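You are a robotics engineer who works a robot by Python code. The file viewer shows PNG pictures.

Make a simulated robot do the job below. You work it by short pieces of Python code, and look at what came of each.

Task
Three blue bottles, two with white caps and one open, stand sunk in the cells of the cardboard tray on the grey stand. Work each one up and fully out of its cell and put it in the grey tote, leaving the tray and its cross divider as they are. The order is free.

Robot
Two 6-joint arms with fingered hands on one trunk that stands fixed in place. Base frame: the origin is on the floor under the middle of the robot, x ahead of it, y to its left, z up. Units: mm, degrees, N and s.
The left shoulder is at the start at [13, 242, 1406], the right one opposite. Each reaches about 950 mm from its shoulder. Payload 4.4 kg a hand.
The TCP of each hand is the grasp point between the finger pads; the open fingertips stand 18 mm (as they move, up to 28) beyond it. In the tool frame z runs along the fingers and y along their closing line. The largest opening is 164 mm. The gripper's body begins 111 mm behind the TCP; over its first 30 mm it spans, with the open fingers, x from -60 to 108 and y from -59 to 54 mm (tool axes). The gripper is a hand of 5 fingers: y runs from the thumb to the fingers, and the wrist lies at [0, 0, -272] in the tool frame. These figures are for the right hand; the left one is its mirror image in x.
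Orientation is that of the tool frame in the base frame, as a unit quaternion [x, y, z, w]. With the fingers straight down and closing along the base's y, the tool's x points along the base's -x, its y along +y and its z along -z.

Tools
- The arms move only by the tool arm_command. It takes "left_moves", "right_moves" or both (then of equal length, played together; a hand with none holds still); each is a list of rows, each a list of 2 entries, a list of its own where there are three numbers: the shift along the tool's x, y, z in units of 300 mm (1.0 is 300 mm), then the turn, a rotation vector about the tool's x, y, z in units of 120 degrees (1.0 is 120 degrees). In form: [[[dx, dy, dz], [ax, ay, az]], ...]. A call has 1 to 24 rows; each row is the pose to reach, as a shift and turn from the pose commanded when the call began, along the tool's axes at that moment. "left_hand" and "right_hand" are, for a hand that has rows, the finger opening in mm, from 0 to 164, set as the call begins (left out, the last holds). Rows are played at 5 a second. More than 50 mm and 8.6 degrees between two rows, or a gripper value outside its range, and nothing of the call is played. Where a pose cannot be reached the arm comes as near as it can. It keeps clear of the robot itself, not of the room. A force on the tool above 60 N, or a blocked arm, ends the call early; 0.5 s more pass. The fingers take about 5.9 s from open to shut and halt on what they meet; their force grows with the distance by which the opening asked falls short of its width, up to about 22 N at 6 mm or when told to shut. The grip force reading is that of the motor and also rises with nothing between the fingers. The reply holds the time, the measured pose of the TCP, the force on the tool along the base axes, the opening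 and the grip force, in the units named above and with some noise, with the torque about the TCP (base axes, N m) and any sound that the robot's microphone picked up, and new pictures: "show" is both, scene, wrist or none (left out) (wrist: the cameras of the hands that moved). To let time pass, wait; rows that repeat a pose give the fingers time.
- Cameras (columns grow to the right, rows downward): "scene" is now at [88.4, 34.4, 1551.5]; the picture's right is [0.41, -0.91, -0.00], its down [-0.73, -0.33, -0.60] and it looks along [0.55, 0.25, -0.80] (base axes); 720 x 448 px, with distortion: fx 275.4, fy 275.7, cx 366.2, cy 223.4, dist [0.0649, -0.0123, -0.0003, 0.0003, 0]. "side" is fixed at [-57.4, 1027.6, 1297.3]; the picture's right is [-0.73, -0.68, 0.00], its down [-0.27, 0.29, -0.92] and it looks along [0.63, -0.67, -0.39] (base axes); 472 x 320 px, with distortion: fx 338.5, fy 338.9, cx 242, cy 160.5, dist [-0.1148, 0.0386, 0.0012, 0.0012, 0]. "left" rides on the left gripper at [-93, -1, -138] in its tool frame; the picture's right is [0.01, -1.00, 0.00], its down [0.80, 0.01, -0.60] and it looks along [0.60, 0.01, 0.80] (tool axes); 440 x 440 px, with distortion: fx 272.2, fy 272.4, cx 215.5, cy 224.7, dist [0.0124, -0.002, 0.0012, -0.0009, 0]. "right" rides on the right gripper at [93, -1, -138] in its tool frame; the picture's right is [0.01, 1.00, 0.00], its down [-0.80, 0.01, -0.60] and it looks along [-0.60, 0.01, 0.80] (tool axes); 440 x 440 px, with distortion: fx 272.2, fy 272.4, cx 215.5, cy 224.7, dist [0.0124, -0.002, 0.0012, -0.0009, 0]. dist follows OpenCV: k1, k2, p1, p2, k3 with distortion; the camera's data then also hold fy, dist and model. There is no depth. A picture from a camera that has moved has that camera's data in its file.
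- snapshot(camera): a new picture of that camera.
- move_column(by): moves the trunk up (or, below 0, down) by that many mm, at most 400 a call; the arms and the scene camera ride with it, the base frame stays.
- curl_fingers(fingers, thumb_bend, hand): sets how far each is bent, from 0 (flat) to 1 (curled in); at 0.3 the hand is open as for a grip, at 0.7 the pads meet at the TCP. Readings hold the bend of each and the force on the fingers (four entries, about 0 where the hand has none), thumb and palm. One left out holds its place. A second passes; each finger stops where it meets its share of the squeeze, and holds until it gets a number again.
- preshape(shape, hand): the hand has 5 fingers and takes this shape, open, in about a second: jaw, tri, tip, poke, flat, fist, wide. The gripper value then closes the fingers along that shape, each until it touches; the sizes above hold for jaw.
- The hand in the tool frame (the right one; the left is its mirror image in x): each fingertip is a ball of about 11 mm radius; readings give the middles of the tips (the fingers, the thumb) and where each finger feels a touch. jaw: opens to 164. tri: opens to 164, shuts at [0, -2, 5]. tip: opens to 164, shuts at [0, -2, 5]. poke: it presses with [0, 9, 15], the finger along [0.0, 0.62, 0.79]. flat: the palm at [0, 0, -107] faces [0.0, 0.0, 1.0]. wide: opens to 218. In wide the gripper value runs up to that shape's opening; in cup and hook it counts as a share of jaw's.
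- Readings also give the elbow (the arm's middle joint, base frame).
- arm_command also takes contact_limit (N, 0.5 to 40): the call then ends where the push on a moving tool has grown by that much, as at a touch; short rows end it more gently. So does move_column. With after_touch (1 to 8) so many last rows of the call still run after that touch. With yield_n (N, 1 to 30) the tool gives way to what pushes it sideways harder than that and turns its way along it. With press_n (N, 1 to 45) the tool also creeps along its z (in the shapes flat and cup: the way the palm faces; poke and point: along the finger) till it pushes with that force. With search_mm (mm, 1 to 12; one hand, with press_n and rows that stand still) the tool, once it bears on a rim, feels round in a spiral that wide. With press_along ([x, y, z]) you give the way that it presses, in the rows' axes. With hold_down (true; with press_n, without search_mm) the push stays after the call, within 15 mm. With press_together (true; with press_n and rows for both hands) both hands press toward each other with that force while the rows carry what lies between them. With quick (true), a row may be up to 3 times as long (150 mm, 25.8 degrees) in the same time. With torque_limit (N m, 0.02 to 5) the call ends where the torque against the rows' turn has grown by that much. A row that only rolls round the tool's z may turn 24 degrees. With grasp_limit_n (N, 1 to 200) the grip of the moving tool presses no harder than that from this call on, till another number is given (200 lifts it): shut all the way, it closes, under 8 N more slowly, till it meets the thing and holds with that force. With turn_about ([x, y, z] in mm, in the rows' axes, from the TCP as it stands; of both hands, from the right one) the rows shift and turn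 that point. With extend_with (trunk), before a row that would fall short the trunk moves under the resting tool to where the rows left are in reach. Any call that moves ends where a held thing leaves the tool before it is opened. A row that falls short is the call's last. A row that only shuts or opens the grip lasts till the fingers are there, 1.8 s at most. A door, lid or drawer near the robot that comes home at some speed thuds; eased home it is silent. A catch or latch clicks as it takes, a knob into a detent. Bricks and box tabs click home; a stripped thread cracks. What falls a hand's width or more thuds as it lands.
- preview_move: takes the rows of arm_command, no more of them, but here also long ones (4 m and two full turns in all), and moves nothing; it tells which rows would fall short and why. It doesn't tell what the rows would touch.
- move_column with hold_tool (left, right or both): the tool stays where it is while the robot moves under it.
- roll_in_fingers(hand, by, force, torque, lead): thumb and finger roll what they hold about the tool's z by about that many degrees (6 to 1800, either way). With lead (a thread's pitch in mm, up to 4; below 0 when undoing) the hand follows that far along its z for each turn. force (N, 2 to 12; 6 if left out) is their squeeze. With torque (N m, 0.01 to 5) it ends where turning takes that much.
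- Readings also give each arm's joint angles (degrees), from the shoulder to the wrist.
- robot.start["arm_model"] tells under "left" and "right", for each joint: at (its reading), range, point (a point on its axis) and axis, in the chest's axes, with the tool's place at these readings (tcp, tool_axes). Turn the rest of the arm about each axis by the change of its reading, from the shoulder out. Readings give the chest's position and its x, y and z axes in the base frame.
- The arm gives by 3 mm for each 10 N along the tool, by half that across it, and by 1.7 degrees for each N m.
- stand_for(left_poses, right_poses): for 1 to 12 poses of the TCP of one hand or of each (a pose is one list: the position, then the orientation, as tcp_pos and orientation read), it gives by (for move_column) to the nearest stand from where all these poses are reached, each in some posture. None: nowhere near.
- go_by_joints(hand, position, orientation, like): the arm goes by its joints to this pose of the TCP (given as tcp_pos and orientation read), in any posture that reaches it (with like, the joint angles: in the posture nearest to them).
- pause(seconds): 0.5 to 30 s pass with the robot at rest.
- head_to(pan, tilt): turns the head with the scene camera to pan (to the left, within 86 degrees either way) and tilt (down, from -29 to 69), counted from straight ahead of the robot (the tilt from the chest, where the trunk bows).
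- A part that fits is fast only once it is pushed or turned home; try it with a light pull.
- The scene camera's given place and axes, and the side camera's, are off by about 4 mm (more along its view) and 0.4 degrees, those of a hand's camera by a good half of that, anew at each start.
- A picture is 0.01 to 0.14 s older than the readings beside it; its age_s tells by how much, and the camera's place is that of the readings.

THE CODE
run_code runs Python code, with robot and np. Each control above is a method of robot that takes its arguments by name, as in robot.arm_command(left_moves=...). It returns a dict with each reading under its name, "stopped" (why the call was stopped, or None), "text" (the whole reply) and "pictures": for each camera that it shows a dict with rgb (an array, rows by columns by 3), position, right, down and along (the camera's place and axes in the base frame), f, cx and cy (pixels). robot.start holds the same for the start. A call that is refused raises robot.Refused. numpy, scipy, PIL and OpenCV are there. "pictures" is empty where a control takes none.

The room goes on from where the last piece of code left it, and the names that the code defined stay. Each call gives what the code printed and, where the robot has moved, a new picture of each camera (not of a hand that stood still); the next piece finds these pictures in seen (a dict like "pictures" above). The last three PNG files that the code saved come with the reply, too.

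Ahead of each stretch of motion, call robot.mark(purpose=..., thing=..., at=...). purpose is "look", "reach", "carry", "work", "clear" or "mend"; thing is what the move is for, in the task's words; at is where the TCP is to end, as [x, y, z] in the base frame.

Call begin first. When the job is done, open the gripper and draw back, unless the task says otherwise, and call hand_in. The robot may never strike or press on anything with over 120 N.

Request:
begin()

```text
The code runs in /workdir/runs/start0.
clock: 0.0
left_tcp_pos: [342.1, 483.9, 1111.8]
left_orientation: [0.0, 1.0, -0.001, -0.001]
left_wrist_force: [0.1, 0.7, 0.7]
left_ft_torque: [0.02, 0.01, 0.0]
left_grip_width: 163.7
left_grasp_force: 0.0
left_shape: jaw
left_bend: [0.3, 0.3]
left_finger forces: [0.0, 0.0, 0.0, 0.0, 0.1, 0.0]
left_fingertips: [[-43.1, 93.0, 5.9], [-13.5, 93.7, 5.9], [14.1, 93.7, 6.0], [43.1, 92.4, 6.1], [0.0, -97.0, 2.5]]
left_joint angles: [-18.7, 112.2, 0.0, 118.7, -78.7, 63.2, -66.0]
left_elbow: [55.4, 570.4, 1525.0]
right_tcp_pos: [662.1, -241.0, 960.0]
right_orientation: [0.0, 1.0, -0.001, -0.001]
right_wrist_force: [-0.5, -0.5, -0.7]
right_ft_torque: [0.0, 0.0, -0.02]
right_grip_width: 163.9
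right_grasp_force: 0.0
right_shape: jaw
right_bend: [0.3, 0.3]
right_finger forces: [0.1, 0.1, 0.1, 0.0, 0.1, 0.1]
right_fingertips: [[43.3, 92.9, 6.7], [14.6, 92.8, 6.9], [-13.9, 92.7, 7.6], [-42.6, 93.2, 7.5], [0.2, -96.8, 4.3]]
right_joint angles: [50.9, 12.5, 0.0, 49.6, 14.4, -98.9, -83.9]
right_elbow: [328.7, -271.1, 1213.5]
trunk travel left (down, up): [-657.0, 85.0]
chest position: [8.4, 3.3, 1404.6]
chest axes: [[1.0, 0.0, -0.0074], [0.0, 1.0, -0.0024], [0.0074, 0.0024, 1.0]]
head pan, tilt: [24.1, 52.6]
at 0 s; pictures: scene, right, left, side
```

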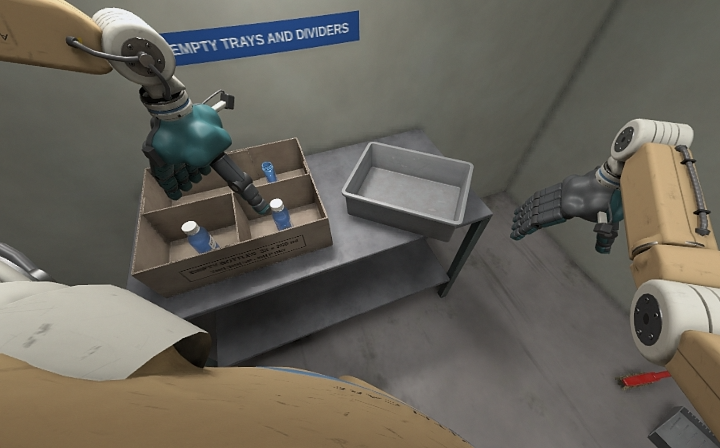

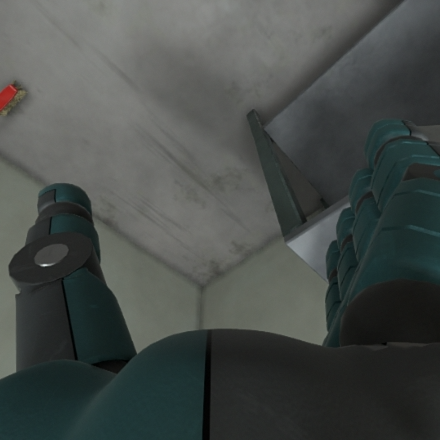

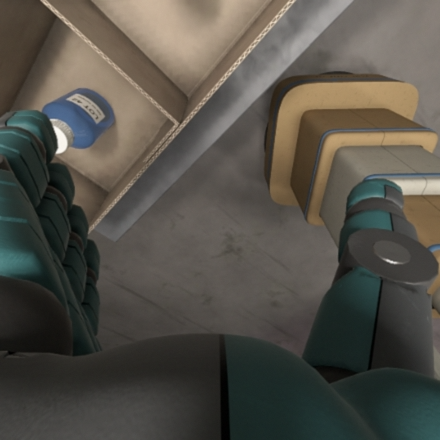

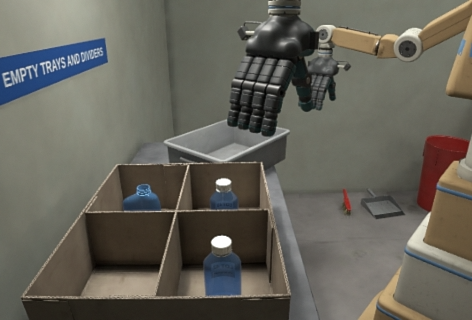

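```python
from PIL import Image
import cv2
S=robot.start
print(S.keys())
for k,p in S['pictures'].items():
    print(k,{a:b for a,b in p.items() if a!='rgb'})
print(S['arm_model'])
def save(img,name,box=None,s=3):
    if box: img=img[box[1]:box[3],box[0]:box[2]]
    Image.fromarray(img).resize((img.shape[1]*s,img.shape[0]*s),Image.BICUBIC).save(name)
P0=S['pictures']
save(P0['scene']['rgb'],'a.png',(110,120,350,310),5)
save(P0['side']['rgb'],'b.png',(0,110,310,320),4)
save(P0['left']['rgb'],'c.png',(0,0,300,260),4)
```

```text
dict_keys(['stopped', 'text', 'clock', 'left_tcp_pos', 'left_orientation', 'left_wrist_force', 'left_ft_torque', 'left_grip_width', 'left_grasp_force', 'left_shape', 'left_bend', 'left_finger forces', 'left_fingertips', 'left_joint angles', 'left_elbow', 'right_tcp_pos', 'right_orientation', 'right_wrist_force', 'right_ft_torque', 'right_grip_width', 'right_grasp_force', 'right_shape', 'right_bend', 'right_finger forces', 'right_fingertips', 'right_joint angles', 'right_elbow', 'trunk travel left (down, up)', 'chest position', 'chest axes', 'head pan, tilt', 'pictures', 'arm_model'])
scene {'position': array([  88.4,   34.4, 1551.5]), 'right': array([ 4.084e-01, -9.128e-01, -2.000e-04]), 'down': array([-0.7284, -0.3258, -0.6028]), 'along': array([ 0.5501,  0.2463, -0.7979]), 'f': 275.4, 'cx': 366.2, 'cy': 223.4, 'fy': 275.7, 'dist': array([ 0.0649, -0.0123, -0.0003,  0.0003,  0.    ]), 'model': 'radial', 'age_s': 0.071}
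right {'position': array([ 569.2, -242.6, 1097.8]), 'right': array([-0.0122,  0.9999, -0.0015]), 'down': array([0.8014, 0.0107, 0.598 ]), 'along': array([ 0.598 ,  0.006 , -0.8015]), 'f': 272.2, 'cx': 215.5, 'cy': 224.7, 'fy': 272.4, 'dist': array([ 0.0124, -0.002 ,  0.0012, -0.0009,  0.    ]), 'model': 'radial', 'age_s': 0.081}
left {'position': array([ 436.3,  483.2, 1250.1]), 'right': array([-0.0123, -0.9999,  0.001 ]), 'down': array([-0.7995,  0.0104,  0.6005]), 'along': array([-0.6005,  0.0066, -0.7996]), 'f': 272.2, 'cx': 215.5, 'cy': 224.7, 'fy': 272.4, 'dist': array([ 0.0124, -0.002 ,  0.0012, -0.0009,  0.    ]), 'model': 'radial', 'age_s': 0.096}
side {'position': array([ -57.4, 1027.6, 1297.3]), 'right': array([-0.7321, -0.6812,  0.    ]), 'down': array([-0.2682,  0.2882, -0.9192]), 'along': array([ 0.6262, -0.6729, -0.3937]), 'f': 338.5, 'cx': 242.0, 'cy': 160.5, 'fy': 338.9, 'dist': array([-0.1148,  0.0386,  0.0012,  0.0012,  0.    ]), 'model': 'radial', 'age_s': 0.09}
{'left': {'at': [-18.66, 112.16, 0.0, 118.71, -78.67, 63.22, -65.96], 'range': [[-66.0, 170.0], [-23.0, 147.0], [0.0, 0.0], [2.0, 144.0], [-164.0, 164.0], [-115.0, 115.0], [-172.0, 172.0]], 'point': [[11.8, 167.1, 1.5], [5.0, 238.7, 2.7], [7.7, 337.0, 42.5], [43.3, 569.3, 126.2], [143.7, 558.0, 85.6], [325.8, 477.8, -12.8], [326.4, 478.1, -67.8]], 'axis': [[0.0017, -0.9546, -0.2978], [0.9492, 0.0953, -0.2998], [0.0, 0.0, 0.0], [-0.3136, 0.3638, -0.8771], [-0.8203, 0.3615, 0.4432], [0.4074, 0.9132, 0.0091], [-0.0112, -0.005, 0.9999]], 'slides': [False, False, False, False, False, False, False], 'tcp': [328.8, 479.1, -284.8], 'tool_axes': [[-0.9999, 0.0001, -0.0112], [0.0, 1.0, 0.005], [0.0112, 0.005, -0.9999]]}, 'right': {'at': [50.88, 12.47, 0.0, 49.64, 14.37, -98.85, -83.9], 'range': [[-66.0,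 170.0], [-23.0, 147.0], [0.0, 0.0], [2.0, 144.0], [-164.0, 164.0], [-115.0, 115.0], [-172.0, 172.0]], 'point': [[11.8, -173.8, 0.7], [28.2, -243.4, 8.2], [110.6, -254.6, -57.7], [322.3, -273.8, -188.3], [430.4, -269.9, -200.5], [648.1, -246.6, -163.6], [648.7, -246.4, -218.6]], 'axis': [[-0.0017, -0.956, 0.2932], [-0.6266, -0.2275, -0.7454], [0.0, 0.0, 0.0], [0.0624, -0.968, 0.243], [0.9805, 0.1049, 0.166], [0.1066, -0.9943, -0.0018], [0.012, 0.0031, -0.9999]], 'slides': [False, False, False, False, False, False, False], 'tcp': [651.3, -245.8, -435.6], 'tool_axes': [[-0.9999, -0.0003, -0.012], [-0.0004, 1.0, 0.0031], [0.012, 0.0031, -0.9999]]}}
at 0 s; pictures: a.png, b.png, c.png
```

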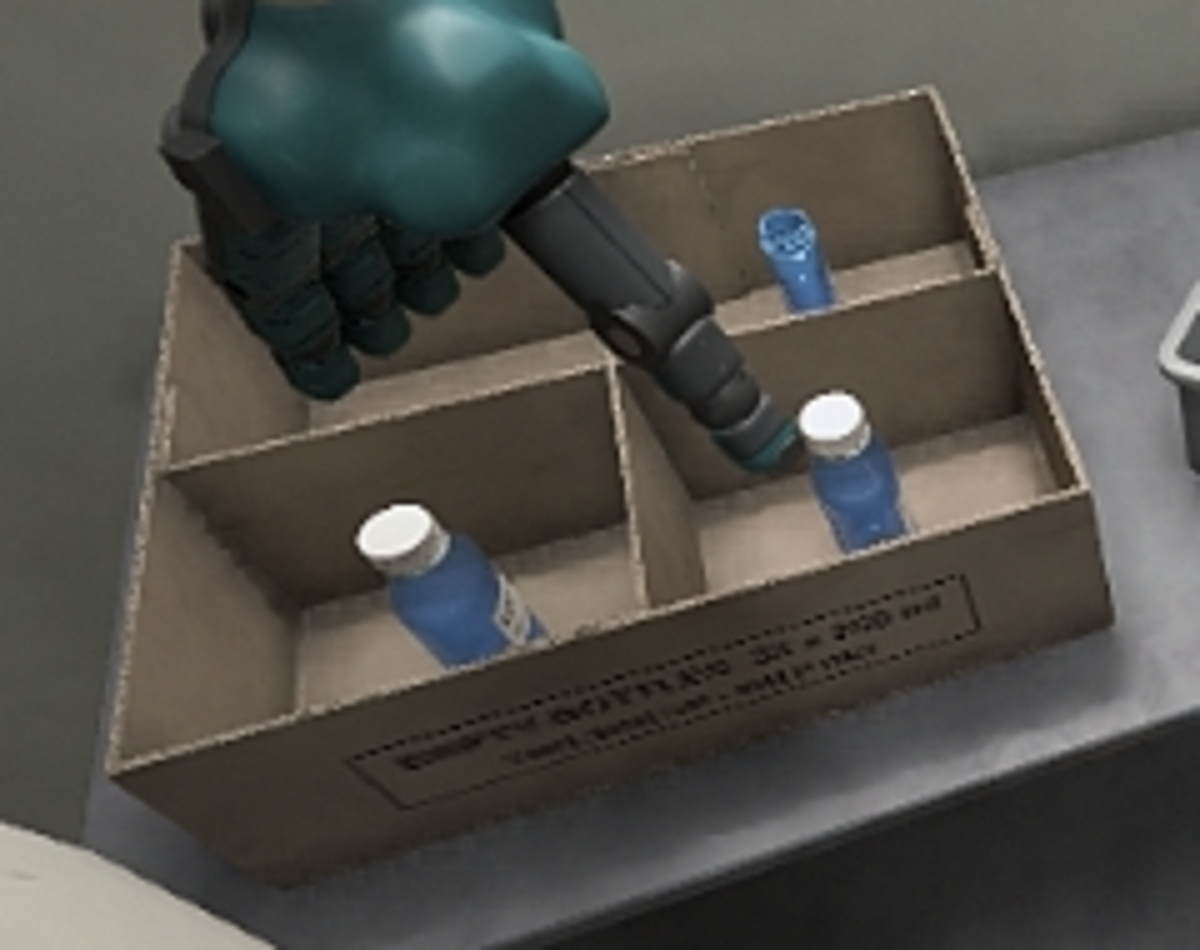

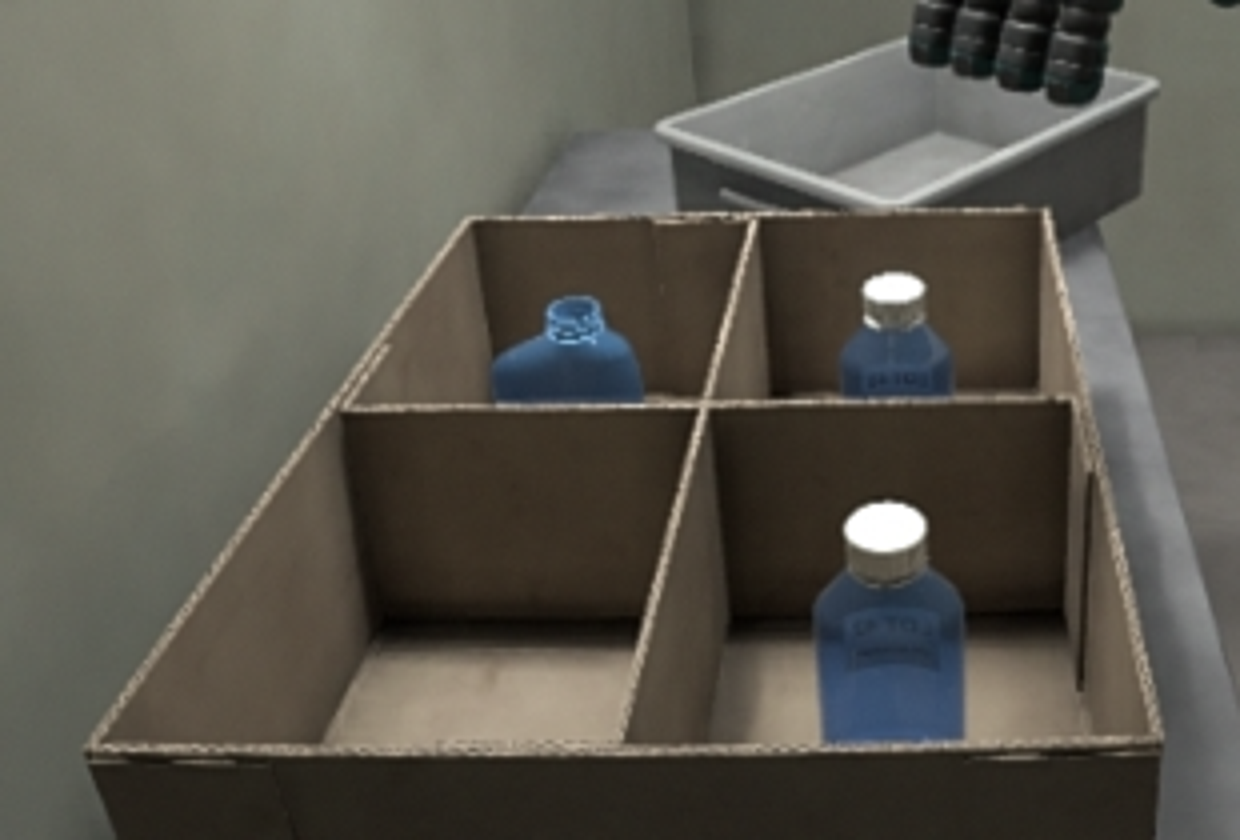

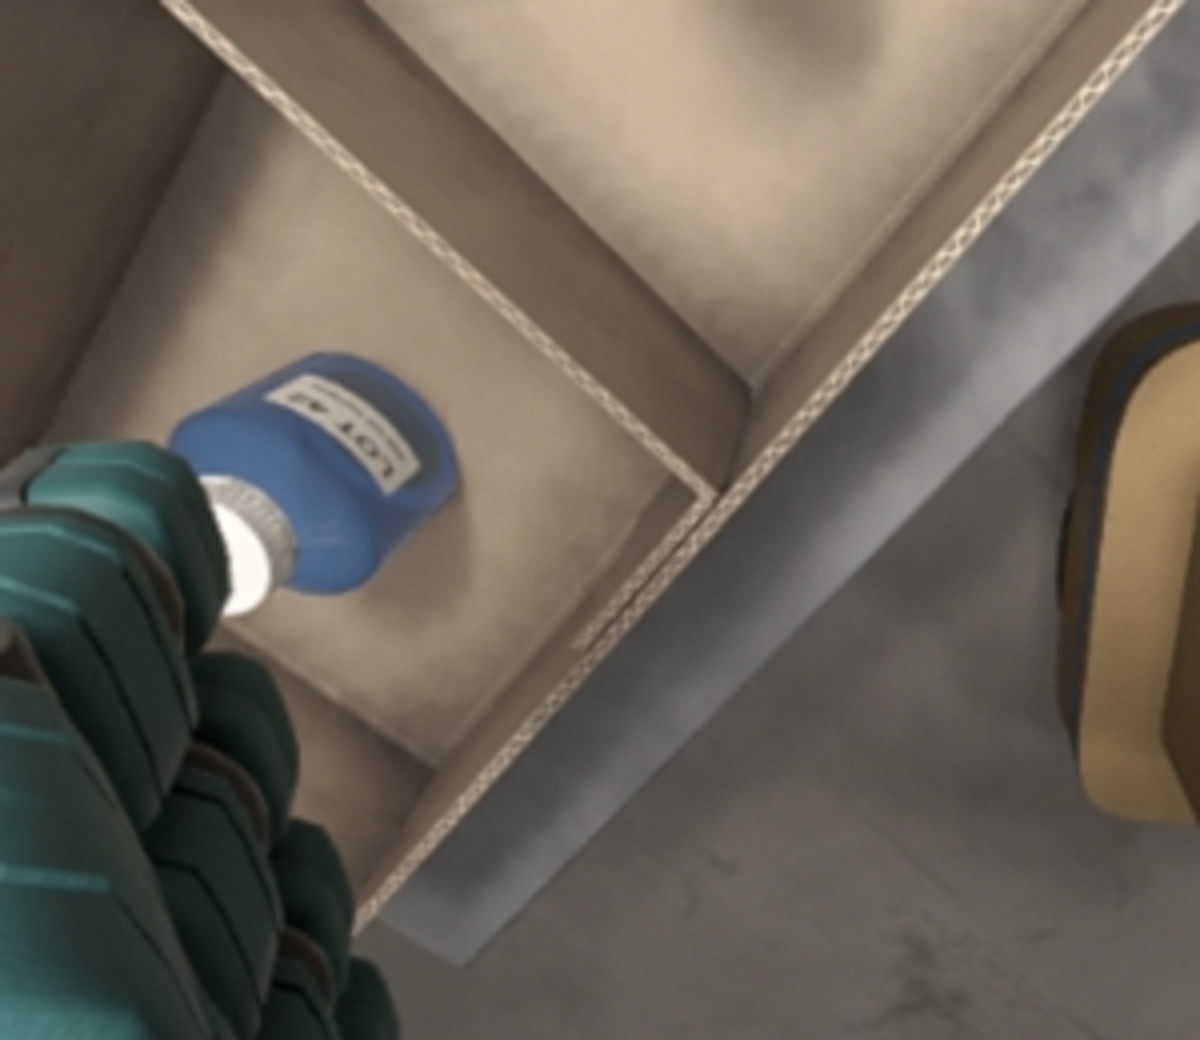

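```python
from scipy.spatial.transform import Rotation as Rot, Slerp
np.set_printoptions(precision=1,suppress=True)
def KD(p): return np.array([[p['f'],0,p['cx']],[0,p.get('fy',p['f']),p['cy']],[0,0,1.]]),np.array(p.get('dist',np.zeros(5)),float)
def ray(p,uv):
    K,D=KD(p)
    x,y=cv2.undistortPointsIter(np.array([[uv]],float),K,D,None,None,(3,100,1e-9))[0,0] if hasattr(cv2,'undistortPointsIter') else cv2.undistortPoints(np.array([[uv]],float),K,D)[0,0]
    d=x*np.array(p['right'])+y*np.array(p['down'])+np.array(p['along'])
    return np.array(p['position'],float),d/np.linalg.norm(d)
def tri(*obs):
    A=np.zeros((3,3));b=np.zeros(3);R=[ray(p,uv) for p,uv in obs]
    for o,d in R:
        M=np.eye(3)-np.outer(d,d);A+=M;b+=M@o
    X=np.linalg.solve(A,b)
    return X,[round(float(np.linalg.norm(np.cross(X-o,d))),1) for o,d in R]
def onz(p,uv,z):
    o,d=ray(p,uv);return o+d*(z-o[2])/d[2]
def proj(p,X):
    K,D=KD(p);X=np.atleast_2d(X).astype(float)-p['position']
    C=np.stack([X@p['right'],X@p['down'],X@p['along']],1)
    return cv2.projectPoints(C,np.zeros(3),np.zeros(3),K,D)[0][:,0]
def un(xy,box,s): return (box[0]+(xy[0]+.5)/s-.5,box[1]+(xy[1]+.5)/s-.5)
sc=lambda *xy:(P0['scene'],un(xy,(110,120),5))
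sd=lambda *xy:(P0['side'],un(xy,(0,110),4))
lf=lambda *xy:(P0['left'],un(xy,(0,0),4))
pts={'NL':(sc(112,770),sd(1160,745)),'NR':(sc(1087,490),sd(1046,211)),'FR':(sc(930,90),sd(470,218)),'FL':(sc(180,245),sd(88,750)),
'mid':(sc(612,362),sd(703,405)),'A':(sc(397,531),sd(886,526)),'B':(sc(832,416),sd(894,287)),'C':(sc(786,224),sd(573,305)),
'nearmid':(sc(645,607),sd(1072,399),lf(712,497))}
T={}
for k,v in pts.items():
    T[k],e=tri(*v);print(k,T[k],e)
save(P0['scene']['rgb'],'a.png',(320,115,520,275),6)
save(P0['side']['rgb'],'b.png',(150,100,310,190),7)
```

```text
NL [150.5 698.6 910.6] [0.2, 0.2]
NR [501.7 346.  913.8] [1.1, 1.1]
FR [787.5 636.9 915.8] [1.8, 1.8]
FL [440.9 989.4 910.8] [1.4, 1.4]
mid [472.1 668.4 911. ] [1.4, 1.4]
A [316.3 680.7 917.8] [1.4, 1.4]
B [485.3 511.4 919.9] [1.5, 1.5]
C [627.2 652.  908.9] [2.8, 2.8]
nearmid [333.3 528.6 910.4] [1.4, 2.0, 2.8]
at 0 s; pictures: a.png, b.png
```

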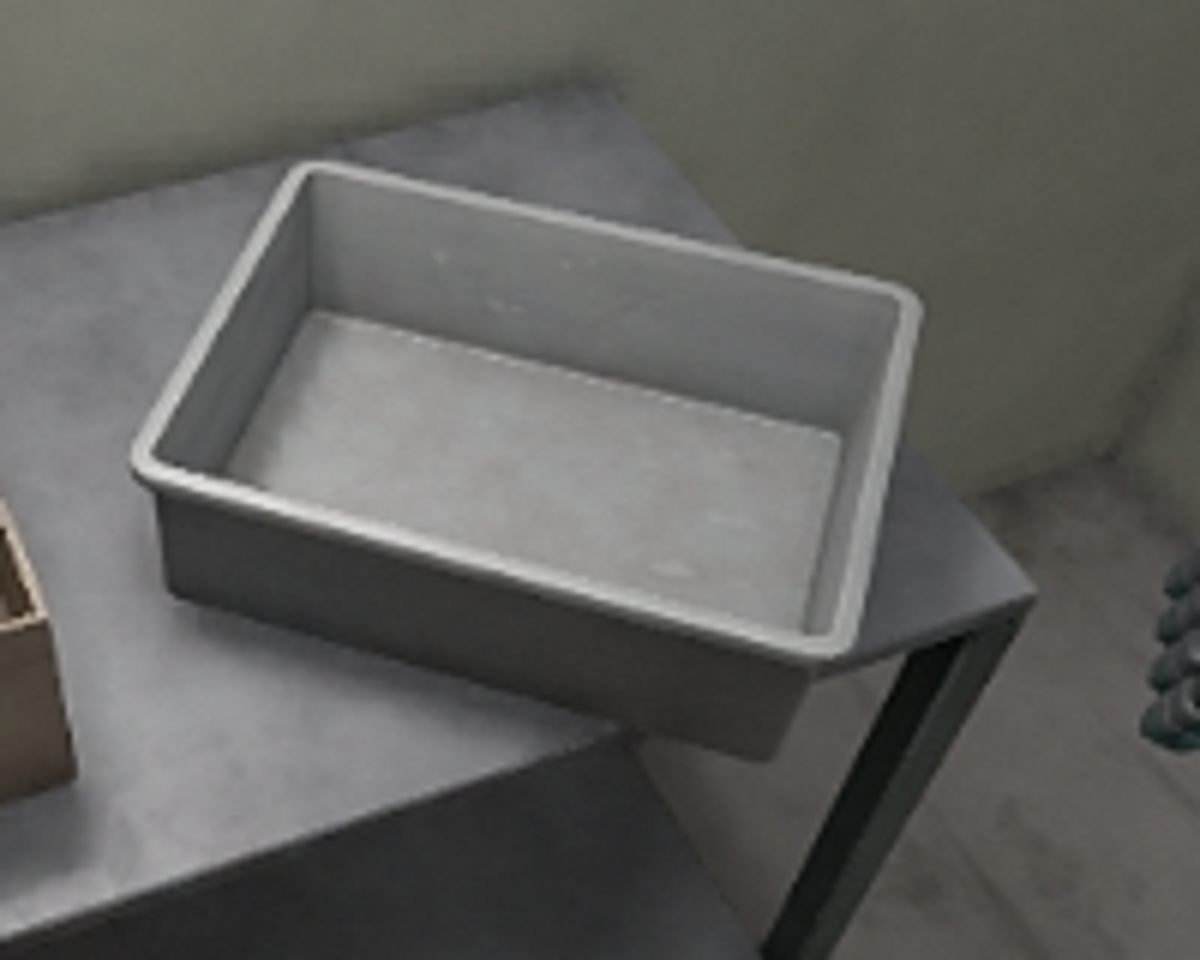

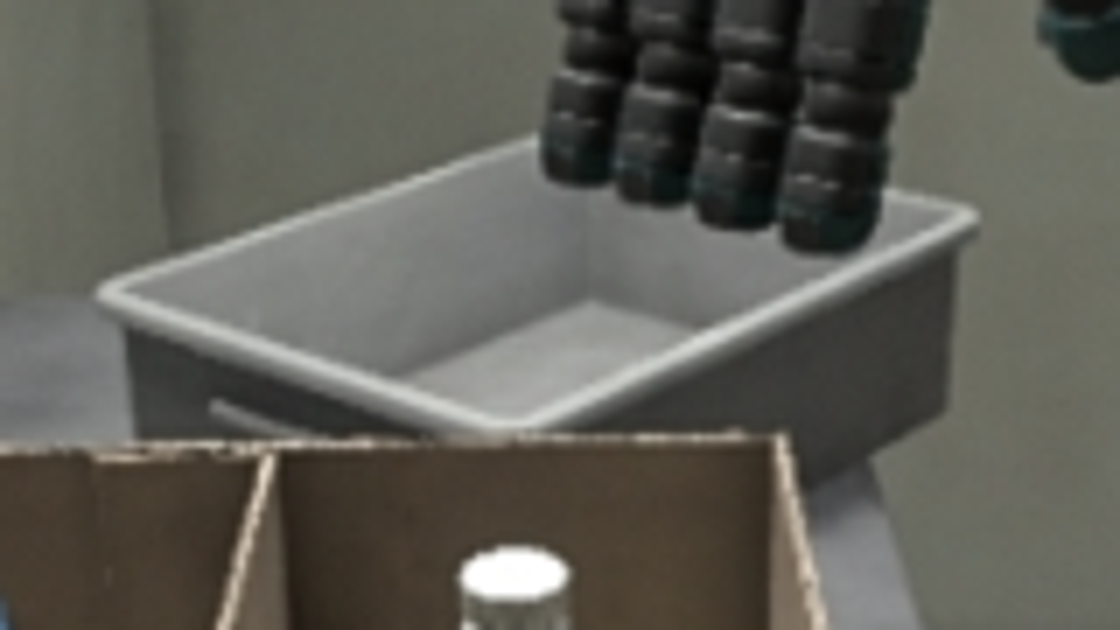

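```python
sc2=lambda *xy:(P0['scene'],un(xy,(320,115),6))
sd2=lambda *xy:(P0['side'],un(xy,(150,100),7))
pts={'tNL':(sc2(142,464),sd2(515,425)),'tFL':(sc2(308,168),sd2(108,293)),'tNR':(sc2(835,648),sd2(968,214)),'tFRfloor':(sc2(838,434),sd2(592,300)),'tNRbot':(sc2(765,760),sd2(945,410)),
'cellfloor':(sc(300,608),sd(728,628)), }
for k,v in pts.items():
    T[k],e=tri(*v);print(k,T[k],e)
zt=np.mean([T[k][2] for k in('tNL','tFL','tNR')])
print('tFR',onz(*sc2(910,297),zt))
for z in (740,750,760,770):
    print(z,'tray NR bottom',onz(*sc(1113,625),z),'NL bottom',onz(*sc(283,886),z),'div floor',onz(*lf(752,392),z),'totefloor FL',onz(*sc2(312,312),z),'NL out',onz(*sc2(170,595),z))
# average several snapshots for cleaner pictures
def avg(cam,n=8):
    ps=[robot.snapshot(camera=cam) for _ in range(n)]
    ps=[p['pictures'][cam] if 'pictures' in p else p for p in ps]
    q=dict(ps[0]);q['rgb']=np.mean([p['rgb'] for p in ps],0).astype(np.uint8);return q
sA=avg('scene');sB=avg('side')
save(sA['rgb'],'a.png',(245,150,305,240),12)
save(sB['rgb'],'b.png',(110,170,260,300),8)
```

```text
tNL [638.  363.9 885.5] [1.9, 1.9]
tFL [916.1 385.  884.4] [1.9, 1.9]
tNR [665.2 -12.9 887.3] [1.9, 1.9]
tFRfloor [930.5  16.6 778.7] [0.7, 0.7]
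tNRbot [668.8  -3.9 772. ] [0.4, 0.4]
cellfloor [298.8 753.4 884.9] [37.5, 37.5]
tFR [942.    6.1 885.7]
740 tray NR bottom [515.  355.3 740. ] NL bottom [151.9 719.3 740. ] div floor [329.2 532.2 740. ] totefloor FL [940.5 390.1 740. ] NL out [661.4 366.9 740. ]
750 tray NR bottom [509.8 351.4 750. ] NL bottom [151.1 710.9 750. ] div floor [331.3 531.3 750. ] totefloor FL [930.  385.7 750. ] NL out [654.3 362.8 750. ]
760 tray NR bottom [504.5 347.4 760. ] NL bottom [150.4 702.5 760. ] div floor [333.4 530.3 760. ] totefloor FL [919.5 381.4 760. ] NL out [647.3 358.7 760. ]
770 tray NR bottom [499.2 343.4 770. ] NL bottom [149.6 694.  770. ] div floor [335.5 529.3 770. ] totefloor FL [909. 377. 770.] NL out [640.2 354.6 770. ]
at 0 s; pictures: a.png, b.png
```

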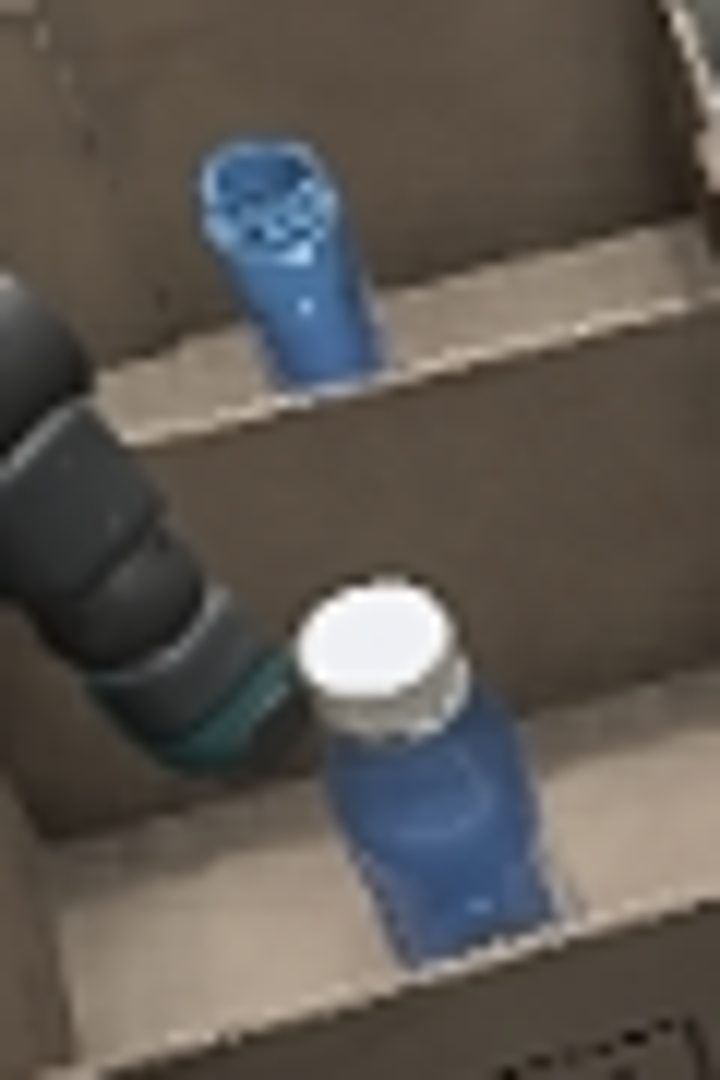

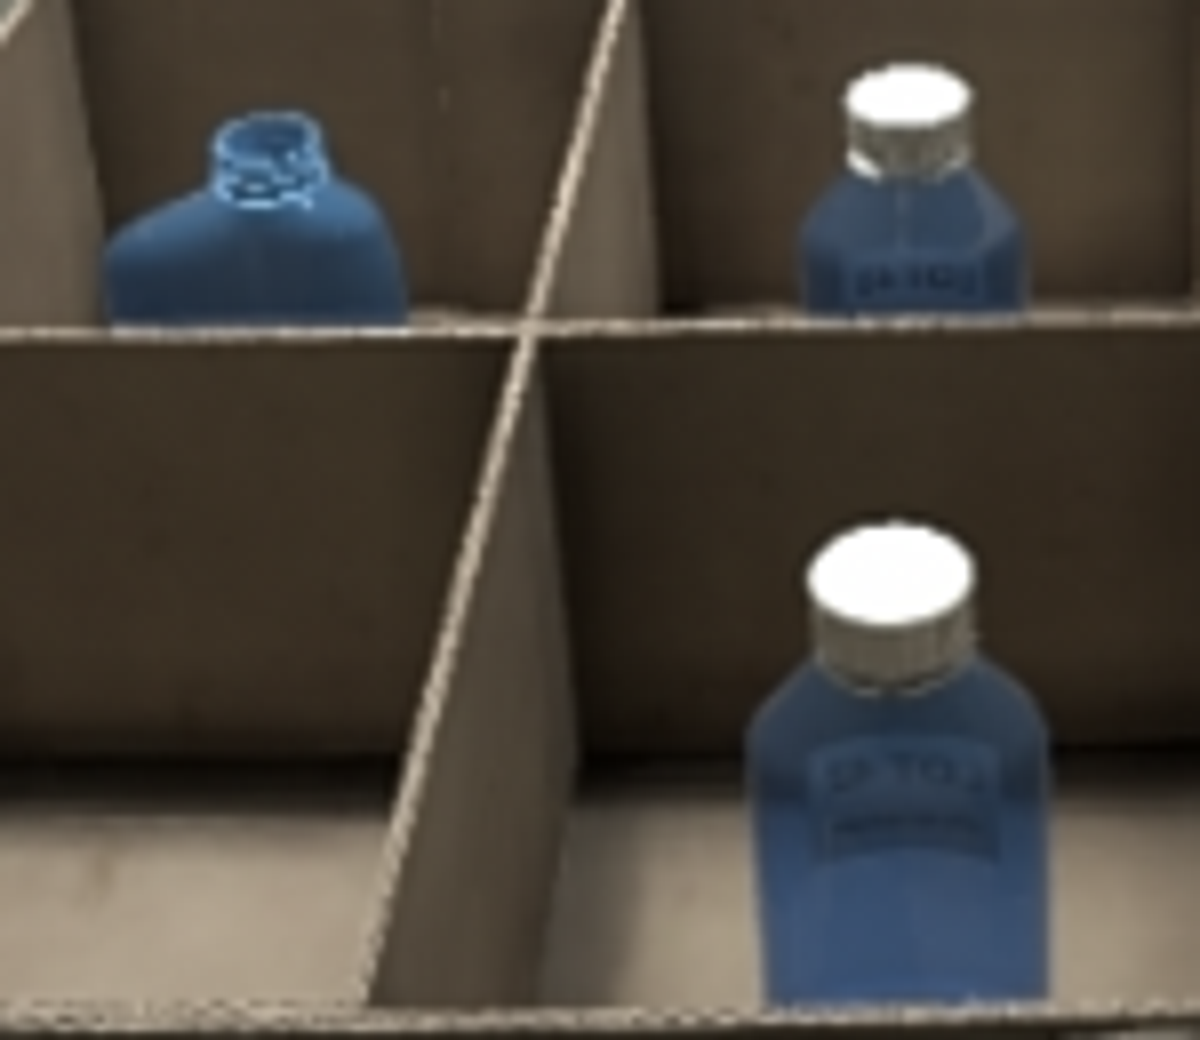

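```python
from scipy.optimize import least_squares
M=S['arm_model']['left']
q0=np.array(M['at']);PT=np.array(M['point']);AX=np.array(M['axis']);RG=np.array(M['range'])
CH=np.array(S['chest axes']).T; CP=np.array(S['chest position'])
def fk(q,dz=0):
    R=np.eye(3);t=np.zeros(3);pp=[]
    for i in range(7):
        pp.append(R@PT[i]+t)
        if i==2: continue
        Ri=Rot.from_rotvec(AX[i]/np.linalg.norm(AX[i])*np.radians(q[i]-q0[i])).as_matrix()
        t=t+R@(PT[i]-Ri@PT[i]);R=R@Ri
    c=CP+[0,0,dz]
    return CH@(R@np.array(M['tcp'])+t)+c, CH@R@np.array(M['tool_axes']).T, [CH@p+c for p in pp]
idx=[0,1,3,4,5,6]
def ik(p,R,qi,dz=0):
    def f(x):
        q=np.zeros(7);q[idx]=x;a,b,_=fk(q,dz)
        return np.r_[a-p,300*Rot.from_matrix(b@R.T).as_rotvec()]
    r=least_squares(f,np.clip(np.array(qi)[idx],RG[idx,0]+.01,RG[idx,1]-.01),bounds=(RG[idx,0],RG[idx,1]))
    q=np.zeros(7);q[idx]=r.x;return q,np.linalg.norm(r.fun)
def ori(yaw,tilt):
    return Rot.from_euler('z',yaw,degrees=True).as_matrix()@Rot.from_euler('y',-tilt,degrees=True).as_matrix()@np.diag([-1.,1,-1])
def pose(p,R): return list(map(float,p))+list(map(float,Rot.from_matrix(R).as_quat()))
print(fk(q0)[0],ori(45,20))
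cands={'A':([316,681,864],45,20),'Aup':([316,681,1050],45,20),'B':([485,511,864],45,20),'Bup':([485,511,1050],45,20),'C':([630,655,864],45,20),'Cup':([630,655,1050],45,20),
 't1':([745,80,868],0,20),'t1up':([745,80,1050],0,20),'t2':([740,185,868],0,20),'t3':([735,290,868],4,20)}
for dz in (0,-150,-220):
  print('dz',dz)
  for k,(p,y,t) in cands.items():
    for qi in (q0,[50,20,0,60,-10,80,-80]):
        q,e=ik(np.array(p),ori(y,t),qi,dz);print(' ',k,q,round(e,1),fk(q,dz)[2][3],end=' |')
    print()
print(robot.stand_for(left_poses=[pose(p,ori(y,t)) for p,y,t in cands.values()]))
```

```text
[ 335.1  481.7 1116.2] [[-0.7 -0.7  0.2]
 [-0.7  0.7  0.2]
 [-0.3  0.  -0.9]]
dz 0
  A [ -20.4   61.6    0.    89.3 -132.    55.1  -45. ] 0.0 [ -46.5  551.5 1243.7] |  A [ -20.4   61.6    0.    89.3 -132.    55.1  -45. ] 0.0 [ -46.5  551.5 1243.7] |
  Aup [-42.3 110.6   0.  100.7 -97.1  36.4 -27.9] 30.9 [  43.1  579.5 1510.3] |  Aup [-42.3 110.6   0.  100.7 -97.1  36.4 -27.9] 30.9 [  43.1  579.5 1510.3] |
  B [   6.5   33.4    0.    88.8 -161.    81.3  -43.3] 0.0 [  91.5  435.5 1116. ] |  B [   6.5   33.4    0.    88.8 -161.    81.3  -43.3] 0.0 [  91.5  435.5 1116. ] |
  Bup [  12.4   52.     0.   107.  -141.6  101.7  -32.2] 0.0 [ 116.8  517.  1201.1] |  Bup [  12.4   52.     0.   107.  -141.6  101.7  -32.2] 0.0 [ 116.8  517.  1201.1] |
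  C [  48.6   37.9    0.    10.1 -154.2   48.8  -72. ] 12.3 [ 304.6  417.3 1262.2] |  C [  48.6   37.9    0.    10.1 -154.2   48.8  -72. ] 12.3 [ 304.6  417.3 1262.2] |
  Cup [  41.7   48.1    0.    49.9 -150.1   83.1  -62.4] 0.0 [ 259.2  475.3 1267.6] |  Cup [  41.7   48.1    0.    49.9 -150.1   83.1  -62.4] 0.0 [ 259.2  475.3 1267.6] |
  t1 [  67.2    0.6    0.     2.  -164.    44.8  -83.2] 40.3 [ 364.   172.6 1289.2] |  t1 [  67.2    0.6    0.     2.  -164.    44.8  -83.2] 40.3 [ 364.   172.6 1289.2] |
  t1up [  83.2    3.1    0.     2.  -164.    65.7  -78.7] 40.9 [ 385.5  157.3 1388.2] |  t1up [  83.2    3.1    0.     2.  -164.    65.7  -78.7] 40.9 [ 385.5  157.3 1388.2] |
  t2 [  65.4    6.8    0.     2.  -164.    45.9  -87.9] 15.4 [ 368.4  212.6 1286.4] |  t2 [  65.4    6.8    0.     2.  -164.    45.9  -87.9] 15.4 [ 368.4  212.6 1286.4] |
  t3 [  52.4   14.1    0.    25.1 -164.    57.6  -87.3] 8.0 [ 335.2  278.2 1224.7] |  t3 [  52.4   14.1    0.    25.1 -164.    57.6  -87.3] 8.0 [ 335.2  278.2 1224.7] |
dz -150
  A [ -47.8  110.6    0.   102.1 -103.2   29.3  -22.2] 7.9 [  41.   580.1 1358.3] |  A [ -47.8  110.6    0.   102.1 -103.2   29.3  -22.2] 7.9 [  41.   580.1 1358.3] |
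  Aup [-15.5 110.7   0.   89.9 -82.2  71.4 -44.6] 87.9 [  50.2  575.6 1372.6] |  Aup [-15.5 110.7   0.   89.9 -82.2  71.4 -44.6] 87.9 [  50.2  575.6 1372.6] |
  B [  10.4   48.     0.   104.7 -146.2   98.6  -34.6] 0.0 [ 109.1  501.8 1029.2] |  B [  10.4   48.     0.   104.7 -146.2   98.6  -34.6] 0.0 [ 109.1  501.8 1029.2] |
  Bup [-29.6 147.    0.  107.7 -62.7  34.5 -23.5] 12.8 [ 148.7  447.3 1511.9] |  Bup [  24.7   67.1    0.   109.7 -122.6  112.   -25.2] 0.0 [ 152.1  557.7 1152.2] |
  C [  41.    46.2    0.    46.2 -151.2   78.6  -63.1] 0.0 [ 260.   467.5 1107. ] |  C [  41.    46.2    0.    46.2 -151.2   78.6  -63.1] 0.0 [ 260.   467.5 1107. ] |
  Cup [-50.2 147.    0.   74.1 -18.8  30.5 -74.1] 87.5 [ 197.9  463.7 1458.8] |  Cup [  51.8   54.6    0.    54.1 -148.5   98.2  -63.3] 0.0 [ 276.6  489.4 1183.8] |
  t1 [  80.4    2.6    0.     2.  -164.    62.3  -79.4] 39.3 [ 383.7  159.9 1220.3] |  t1 [  80.4    2.6    0.     2.  -164.    62.3  -79.4] 39.3 [ 383.7  159.9 1220.3] |
  t1up [ -19.5  147.     0.   124.6 -130.7   -7.7   13.2] 346.9 [ 118.1  441.4 1531. ] |  t1up [  72.6    6.8    0.    50.4 -164.   100.9  -72.8] 34.1 [ 381.6  199.  1179.5] |
  t2 [  52.8   10.9    0.    53.9 -164.    85.5  -82. ] 28.6 [ 335.5  258.7 1072.2] |  t2 [  52.8   10.9    0.    53.9 -164.    85.5  -82. ] 28.6 [ 335.5  258.7 1072.2] |
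  t3 [  48.5   17.7    0.    58.4 -164.    86.4  -81.5] 4.0 [ 321.2  305.9 1061.3] |  t3 [  48.5   17.7    0.    58.4 -164.    86.4  -81.5] 4.0 [ 321.2  305.9 1061.3] |
dz -220
  A [-36.6 110.6   0.   98.8 -92.1  44.1 -32.6] 49.4 [  45.1  578.7 1292.6] |  A [-36.6 110.6   0.   98.8 -92.1  44.1 -32.6] 49.4 [  45.1  578.7 1292.6] |
  Aup [ -2.6 110.7   0.   84.1 -80.8  85.9 -49.6] 93.0 [  51.2  573.6 1309.3] |  Aup [ -2.6 110.7   0.   84.1 -80.8  85.9 -49.6] 93.0 [  51.2  573.6 1309.3] |
  B [  14.5   55.9    0.   108.5 -137.1  104.2  -30. ] 0.0 [ 124.5  529.9 1003.5] |  B [  14.5   55.9    0.   108.5 -137.1  104.2  -30. ] 0.0 [ 124.5  529.9 1003.5] |
  Bup [-21.1 147.    0.  104.3 -56.   45.3 -30. ] 4.9 [ 123.4  442.3 1458.3] |  Bup [  31.5   73.2    0.   108.1 -114.6  115.   -24.4] 6.2 [ 160.9  566.5 1129.3] |
  C [  43.1   49.9    0.    52.2 -149.2   87.   -62. ] 0.0 [ 260.5  481.1 1059.8] |  C [  43.1   49.9    0.    52.2 -149.2   87.   -62. ] 0.0 [ 260.5  481.1 1059.8] |
  Cup [-44.5 147.    0.   70.5 -23.1  39.  -71. ] 79.4 [ 186.3  458.6 1405.3] |  Cup [  60.1   56.1    0.    50.8 -150.9  103.5  -66. ] 0.0 [ 292.3  484.3 1155.5] |
  t1 [  66.6    5.2    0.    42.5 -164.    88.3  -76.2] 47.7 [ 369.2  200.6 1071.2] |  t1 [  66.6    5.2    0.    42.5 -164.    88.3  -76.2] 47.7 [ 369.2  200.6 1071.2] |
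  t1up [ -13.6  147.     0.   123.2 -159.8   -9.6   45.1] 335.5 [  98.9  438.8 1469.7] |  t1up [  79.4    7.9    0.    49.  -164.   105.6  -71.6] 23.5 [ 389.8  192.7 1152.1] |
  t2 [  55.9   12.1    0.    60.3 -164.    94.6  -79.7] 22.2 [ 346.6  260.5 1020.6] |  t2 [  55.9   12.1    0.    60.3 -164.    94.6  -79.7] 22.2 [ 346.6  260.5 1020.6] |
  t3 [  52.1   19.5    0.    63.6 -163.2   95.1  -80. ] 0.0 [ 334.7  310.5 1013.3] |  t3 [  52.1   19.5    0.    63.6 -163.2   95.1  -80. ] 0.0 [ 334.7  310.5 1013.3] |
{'stopped': None, 'text': 'by: None', 'by': None, 'pictures': {}}
at 0 s; pictures: scene, side
```

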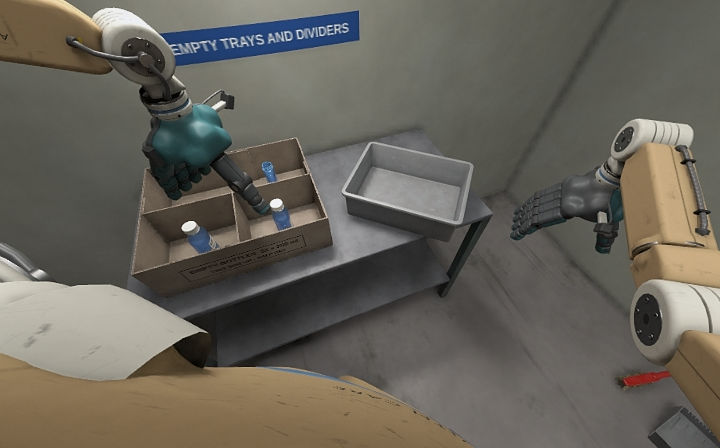

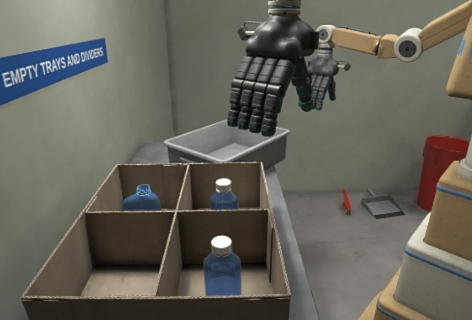

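```python
qn=[45,25,0,60,-150,80,-70]
for dz in (0,-100):
  for p in ([745,90,868],[745,90,1020],[745,190,868],[745,190,1020],[740,290,868]):
    for y in (-45,-25,25):
        q,e=ik(np.array(p),ori(y,20),qn,dz);print(dz,p,y,q,round(e,1))
for dz in (0,40):
  for t in (12,16,20):
    for p in ([316,681,864],[316,681,980],[316,681,1040],[345,670,1040]):
        q,e=ik(np.array(p),ori(45,t),[-20,60,0,90,-130,55,-45],dz);print('A',dz,t,p,q,round(e,1))
print('table edge',onz(*sc2(0,930),765),onz(*sc2(630,728),765),onz(*sc2(1033,590),765),onz(*sc2(605,88),765))
```

```text
0 [745, 90, 868] -45 [  62.8    3.3    0.    10.1 -154.6   52.4 -132.9] 21.5
0 [745, 90, 868] -25 [  63.     1.1    0.    10.1 -163.9   49.5 -107. ] 10.9
0 [745, 90, 868] 25 [  67.6    1.9    0.     2.  -164.    47.8  -60. ] 79.0
0 [745, 90, 1020] -45 [  61.1    6.     0.    39.5 -157.3   81.1 -123.5] 0.0
0 [745, 90, 1020] -25 [  58.6    4.1    0.    45.1 -164.    81.6 -101.9] 9.7
0 [745, 90, 1020] 25 [  80.9    3.8    0.     2.  -164.    65.4  -56. ] 69.3
0 [745, 190, 868] -45 [  60.9   11.2    0.    10.1 -148.3   54.9 -142.3] 17.4
0 [745, 190, 868] -25 [  61.1    9.1    0.    10.1 -156.3   51.2 -117.5] 3.7
0 [745, 190, 868] 25 [  65.7    7.9    0.     2.  -164.    47.6  -64.8] 55.7
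0 [745, 190, 1020] -45 [  57.5   14.8    0.    42.5 -151.    83.6 -130. ] 0.0
0 [745, 190, 1020] -25 [  53.4   12.2    0.    51.9 -159.6   84.5 -106.9] 0.0
0 [745, 190, 1020] 25 [  59.2   12.     0.    42.4 -164.    84.1  -59.4] 64.9
0 [740, 290, 868] -45 [  58.6   18.9    0.    10.1 -142.3   56.9 -151.2] 21.3
0 [740, 290, 868] -25 [  58.8   17.1    0.    10.1 -148.9   52.7 -127.6] 4.8
0 [740, 290, 868] 25 [  63.7   13.9    0.     2.  -164.    47.1  -69.4] 32.7
-100 [745, 90, 868] -45 [  61.9    5.2    0.    29.  -157.    71.9 -126.6] 0.0
-100 [745, 90, 868] -25 [  59.     3.3    0.    35.3 -164.    72.4 -103.9] 10.2
-100 [745, 90, 868] 25 [  76.4    3.1    0.     2.  -164.    59.7  -57.2] 71.2
-100 [745, 90, 1020] -45 [  65.4    8.4    0.    48.  -155.4   93.3 -119.5] 0.0
-100 [745, 90, 1020] -25 [  62.8    5.5    0.    54.5 -164.    94.3  -98.3] 1.1
-100 [745, 90, 1020] 25 [  89.6    5.3    0.     2.  -164.    75.4  -54.3] 65.2
-100 [745, 190, 868] -45 [  57.7   13.6    0.    33.3 -151.1   75.3 -133.5] 0.0
-100 [745, 190, 868] -25 [  52.4   10.9    0.    45.  -160.2   76.9 -108.9] 0.0
-100 [745, 190, 868] 25 [  74.2    9.7    0.     2.  -164.    59.6  -63.2] 56.5
-100 [745, 190, 1020] -45 [  62.    17.6    0.    50.4 -149.    95.3 -125.5] 0.0
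-100 [745, 190, 1020] -25 [  58.8   15.     0.    58.5 -157.    96.2 -103.7] 0.0
-100 [745, 190, 1020] 25 [  61.9   13.8    0.    54.9 -164.    98.4  -56.3] 56.0
-100 [740, 290, 868] -45 [  57.5   22.     0.    28.4 -144.5   74.9 -142.7] 0.0
-100 [740, 290, 868] -25 [  50.4   20.     0.    44.1 -152.3   76.8 -116.2] 0.0
-100 [740, 290, 868] 25 [  51.3   17.3    0.    45.  -164.    78.4  -64.3] 41.3
A 0 12 [316, 681, 864] [ -14.9   62.     0.    82.8 -123.1   62.7  -53.3] 0.0
A 0 12 [316, 681, 980] [ -26.4   86.5    0.    94.8 -103.5   56.4  -43.3] 0.0
A 0 12 [316, 681, 1040] [-41.8 110.6   0.   95.5 -79.5  40.  -45.1] 10.4
A 0 12 [345, 670, 1040] [-27.1  98.1   0.   96.8 -93.4  54.9 -40.8] 0.0
A 0 16 [316, 681, 864] [ -17.8   62.     0.    86.3 -127.1   58.7  -49.2] 0.0
A 0 16 [316, 681, 980] [ -30.9   89.1    0.    98.4 -107.6   50.   -37. ] 0.0
A 0 16 [316, 681, 1040] [-42.7 110.6   0.   98.1 -87.8  36.9 -37. ] 18.4
A 0 16 [345, 670, 1040] [-40.  110.6   0.   99.9 -90.1  37.9 -33.8] 0.8
A 0 20 [316, 681, 864] [ -20.4   61.6    0.    89.3 -132.    55.1  -45. ] 0.0
A 0 20 [316, 681, 980] [ -34.9   91.2    0.   101.6 -113.8   44.6  -29.4] 0.0
A 0 20 [316, 681, 1040] [-43.9 110.6   0.  101.1 -98.7  34.3 -26.4] 24.8
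A 0 20 [345, 670, 1040] [-41.1 110.6   0.  102.6 -99.9  35.7 -24.5] 7.0
A 40 12 [316, 681, 864] [ -11.9   56.1    0.    76.8 -127.3   61.2  -57.4] 0.0
A 40 12 [316, 681, 980] [ -21.2   76.3    0.    91.6 -111.9   61.1  -46.2] 0.0
A 40 12 [316, 681, 1040] [-30.5  93.5   0.   96.1 -97.6  51.9 -42.2] 0.0
A 40 12 [345, 670, 1040] [ -19.6   84.7    0.    94.9 -105.3   63.3  -42.2] 0.0
A 40 16 [316, 681, 864] [ -14.7   55.8    0.    80.3 -131.2   57.4  -53.6] 0.0
A 40 16 [316, 681, 980] [ -24.7   77.3    0.    95.1 -116.1   56.2  -41.2] 0.0
A 40 16 [316, 681, 1040] [ -36.8   98.2    0.    99.5 -100.9   43.1  -34.9] 0.0
A 40 16 [345, 670, 1040] [ -24.1   87.4    0.    98.6 -108.5   57.1  -36.7] 0.0
A 40 20 [316, 681, 864] [ -17.3   55.2    0.    83.3 -135.8   53.7  -49.6] 0.0
A 40 20 [316, 681, 980] [ -27.8   77.9    0.    98.2 -121.7   52.2  -35.5] 0.0
A 40 20 [316, 681, 1040] [ -43.9  104.     0.   102.6 -107.5   33.9  -23.8] 0.0
A 40 20 [345, 670, 1040] [ -28.2   89.7    0.   102.  -113.6   51.6  -30.1] 0.0
table edge [403.2 337.2 765. ] [663.5  71.2 765. ] [ 860.5 -120.   765. ] [1248.   270.8  765. ]
at 0 s; pictures: none, as the robot has not moved
```

```python
for dz in (-130,):
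 for t in (15,20):
  for yy in (75,175,275):
    out=[]
    for yaw in (-50,-40,-30,-20,-10):
        ok=[]
        qq=qn
        for x in range(715,830,10):
            q,e=ik(np.array([x,yy,868]),ori(yaw,t),qn,dz)
            if e<.5 and q[3]>20 and q[4]>-162: ok.append(x)
        out.append((yaw,(ok[0],ok[-1]) if ok else None))
    print(dz,t,yy,out)
U=np.array([.7066,-.7076,0]);V=np.array([.7076,.7066,0])
for t in (15,18,20):
    q=[-20,60,0,90,-130,55,-45]
    for z,du,dv in ((864,0,0),(920,0,0),(960,15,5),(1000,35,15),(1030,55,25),(1045,90,35),(1050,140,50)):
        q,e=ik(np.array([316,681,z])+du*U+dv*V,ori(45,t),q,0);print(t,z,q,round(e,1))
```

```text
-130 15 75 [(-50, (715, 735)), (-40, (745, 745)), (-30, None), (-20, None), (-10, None)]
-130 15 175 [(-50, (715, 745)), (-40, (715, 755)), (-30, (715, 755)), (-20, None), (-10, None)]
-130 15 275 [(-50, (715, 735)), (-40, (715, 745)), (-30, (715, 755)), (-20, (715, 765)), (-10, (715, 765))]
-130 20 75 [(-50, (715, 745)), (-40, (735, 755)), (-30, None), (-20, None), (-10, None)]
-130 20 175 [(-50, (715, 755)), (-40, (715, 765)), (-30, (715, 775)), (-20, (775, 785)), (-10, None)]
-130 20 275 [(-50, (715, 745)), (-40, (715, 755)), (-30, (715, 775)), (-20, (715, 775)), (-10, (715, 785))]
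15 864 [ -17.1   62.     0.    85.5 -126.    59.7  -50.3] 0.0
15 920 [ -21.8   72.6    0.    92.3 -118.3   58.8  -44.5] 0.0
15 960 [ -22.5   79.4    0.    95.8 -113.6   59.2  -40.6] 0.0
15 1000 [ -20.8   85.     0.    97.6 -109.    60.9  -38.3] 0.0
15 1030 [ -16.8   86.8    0.    97.9 -107.    64.7  -37.6] 0.0
15 1045 [  -7.    80.4    0.    97.4 -112.1   75.1  -37.6] 0.0
15 1050 [   5.6   69.3    0.    94.5 -121.7   87.3  -39.5] 0.0
18 864 [ -19.1   61.9    0.    87.9 -129.4   56.8  -47.1] 0.0
18 920 [ -24.1   72.9    0.    94.7 -122.    55.7  -40.7] 0.0
18 960 [ -25.1   80.2    0.    98.3 -117.2   55.7  -36.5] 0.0
18 1000 [ -23.9   86.6    0.   100.2 -112.2   56.8  -33.9] 0.0
18 1030 [ -20.2   89.     0.   100.6 -109.5   60.1  -33.4] 0.0
18 1045 [  -9.9   82.1    0.   100.2 -114.2   71.4  -34.2] 0.0
18 1050 [   3.2   70.2    0.    97.4 -123.6   84.6  -37. ] 0.0
20 864 [ -20.4   61.6    0.    89.3 -132.    55.1  -45. ] 0.0
20 920 [ -25.4   72.9    0.    96.2 -124.9   53.9  -38.1] 0.0
20 960 [ -26.7   80.6    0.    99.9 -120.1   53.7  -33.5] 0.0
20 1000 [ -25.8   87.6    0.   101.8 -114.8   54.3  -30.7] 0.0
20 1030 [ -22.4   90.4    0.   102.3 -111.6   57.3  -30.2] 0.0
20 1045 [ -11.7   83.     0.   102.  -116.    69.   -31.8] 0.0
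20 1050 [   1.7   70.6    0.    99.3 -125.2   83.   -35.3] 0.0
at 0 s; pictures: none, as the robot has not moved
```

```python
from scipy.interpolate import PchipInterpolator
CMD={}
def show(r,keys=('stopped','clock','left_tcp_pos','left_orientation','left_wrist_force','left_ft_torque','left_grip_width','left_grasp_force','left_finger forces','left_fingertips','left_joint angles','chest position')):
    for k in keys: print(k,r.get(k))
    for k in r:
        if k not in S and k!='pictures': print(k,r[k])
pA=np.array([316.,681,975]);RA=ori(45,20)
qA,e=ik(pA,RA,[-30,85,0,100,-117,48,-32]);print(qA,e)
for s in np.linspace(0,1,6): print(fk(q0+(qA-q0)*s)[0])
robot.mark(purpose='reach',thing='blue bottle with white cap in the near left cell',at=[316,681,864])
r=robot.go_by_joints(hand='left',position=pA.tolist(),orientation=Rot.from_matrix(RA).as_quat().tolist(),like=qA.tolist())
CMD.update(p=pA.copy(),yaw=45.,tilt=20.)
print(r['text'])
```

```text
[ -33.7   89.1    0.   101.2 -115.    46.1  -30.3] 1.1814585494298483e-12
[ 335.1  481.7 1116.2]
[ 349.5  518.7 1088.9]
[ 355.4  558.4 1061. ]
[ 352.1  599.5 1032.5]
[ 339.   640.9 1003.7]
[316. 681. 975.]
clock: 1.8
left_tcp_pos: [317.4, 680.3, 971.7]
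left_orientation: [-0.378, 0.91, 0.066, 0.157]
left_wrist_force: [0.9, 0.3, -0.3]
left_ft_torque: [0.06, 0.02, 0.04]
left_grip_width: 163.7
left_grasp_force: 0.0
left_shape: jaw
left_bend: [0.3, 0.3]
left_finger forces: [0.0, 0.0, 0.0, 0.1, 0.2, 0.1]
left_fingertips: [[-43.1, 93.0, 5.9], [-13.5, 93.7, 5.9], [14.1, 93.7, 6.0], [43.1, 92.4, 6.1], [0.0, -97.0, 2.5]]
left_joint angles: [-35.2, 90.8, 0.0, 102.0, -114.7, 44.6, -28.8]
left_elbow: [-22.4, 595.1, 1412.1]
right_tcp_pos: [662.4, -241.5, 959.8]
right_orientation: [0.0, 1.0, -0.001, -0.001]
right_wrist_force: [0.9, -0.4, -0.2]
right_ft_torque: [-0.02, 0.01, 0.02]
right_grip_width: 163.9
right_grasp_force: 0.0
right_shape: jaw
right_bend: [0.3, 0.3]
right_finger forces: [0.1, 0.0, 0.0, 0.1, 0.0, 0.0]
right_fingertips: [[43.3, 92.9, 6.7], [14.6, 92.8, 6.9], [-13.9, 92.7, 7.6], [-42.6, 93.2, 7.5], [0.2, -96.8, 4.3]]
right_joint angles: [51.1, 12.6, 0.0, 49.1, 14.4, -98.6, -84.0]
right_elbow: [330.1, -273.7, 1215.1]
trunk travel left (down, up): [-657.0, 85.0]
chest position: [7.1, 3.4, 1403.8]
chest axes: [[1.0, 0.0001, -0.007], [-0.0002, 1.0, -0.0028], [0.007, 0.0028, 1.0]]
head pan, tilt: [24.1, 52.6]
at 2 s; pictures: scene, left, side
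```

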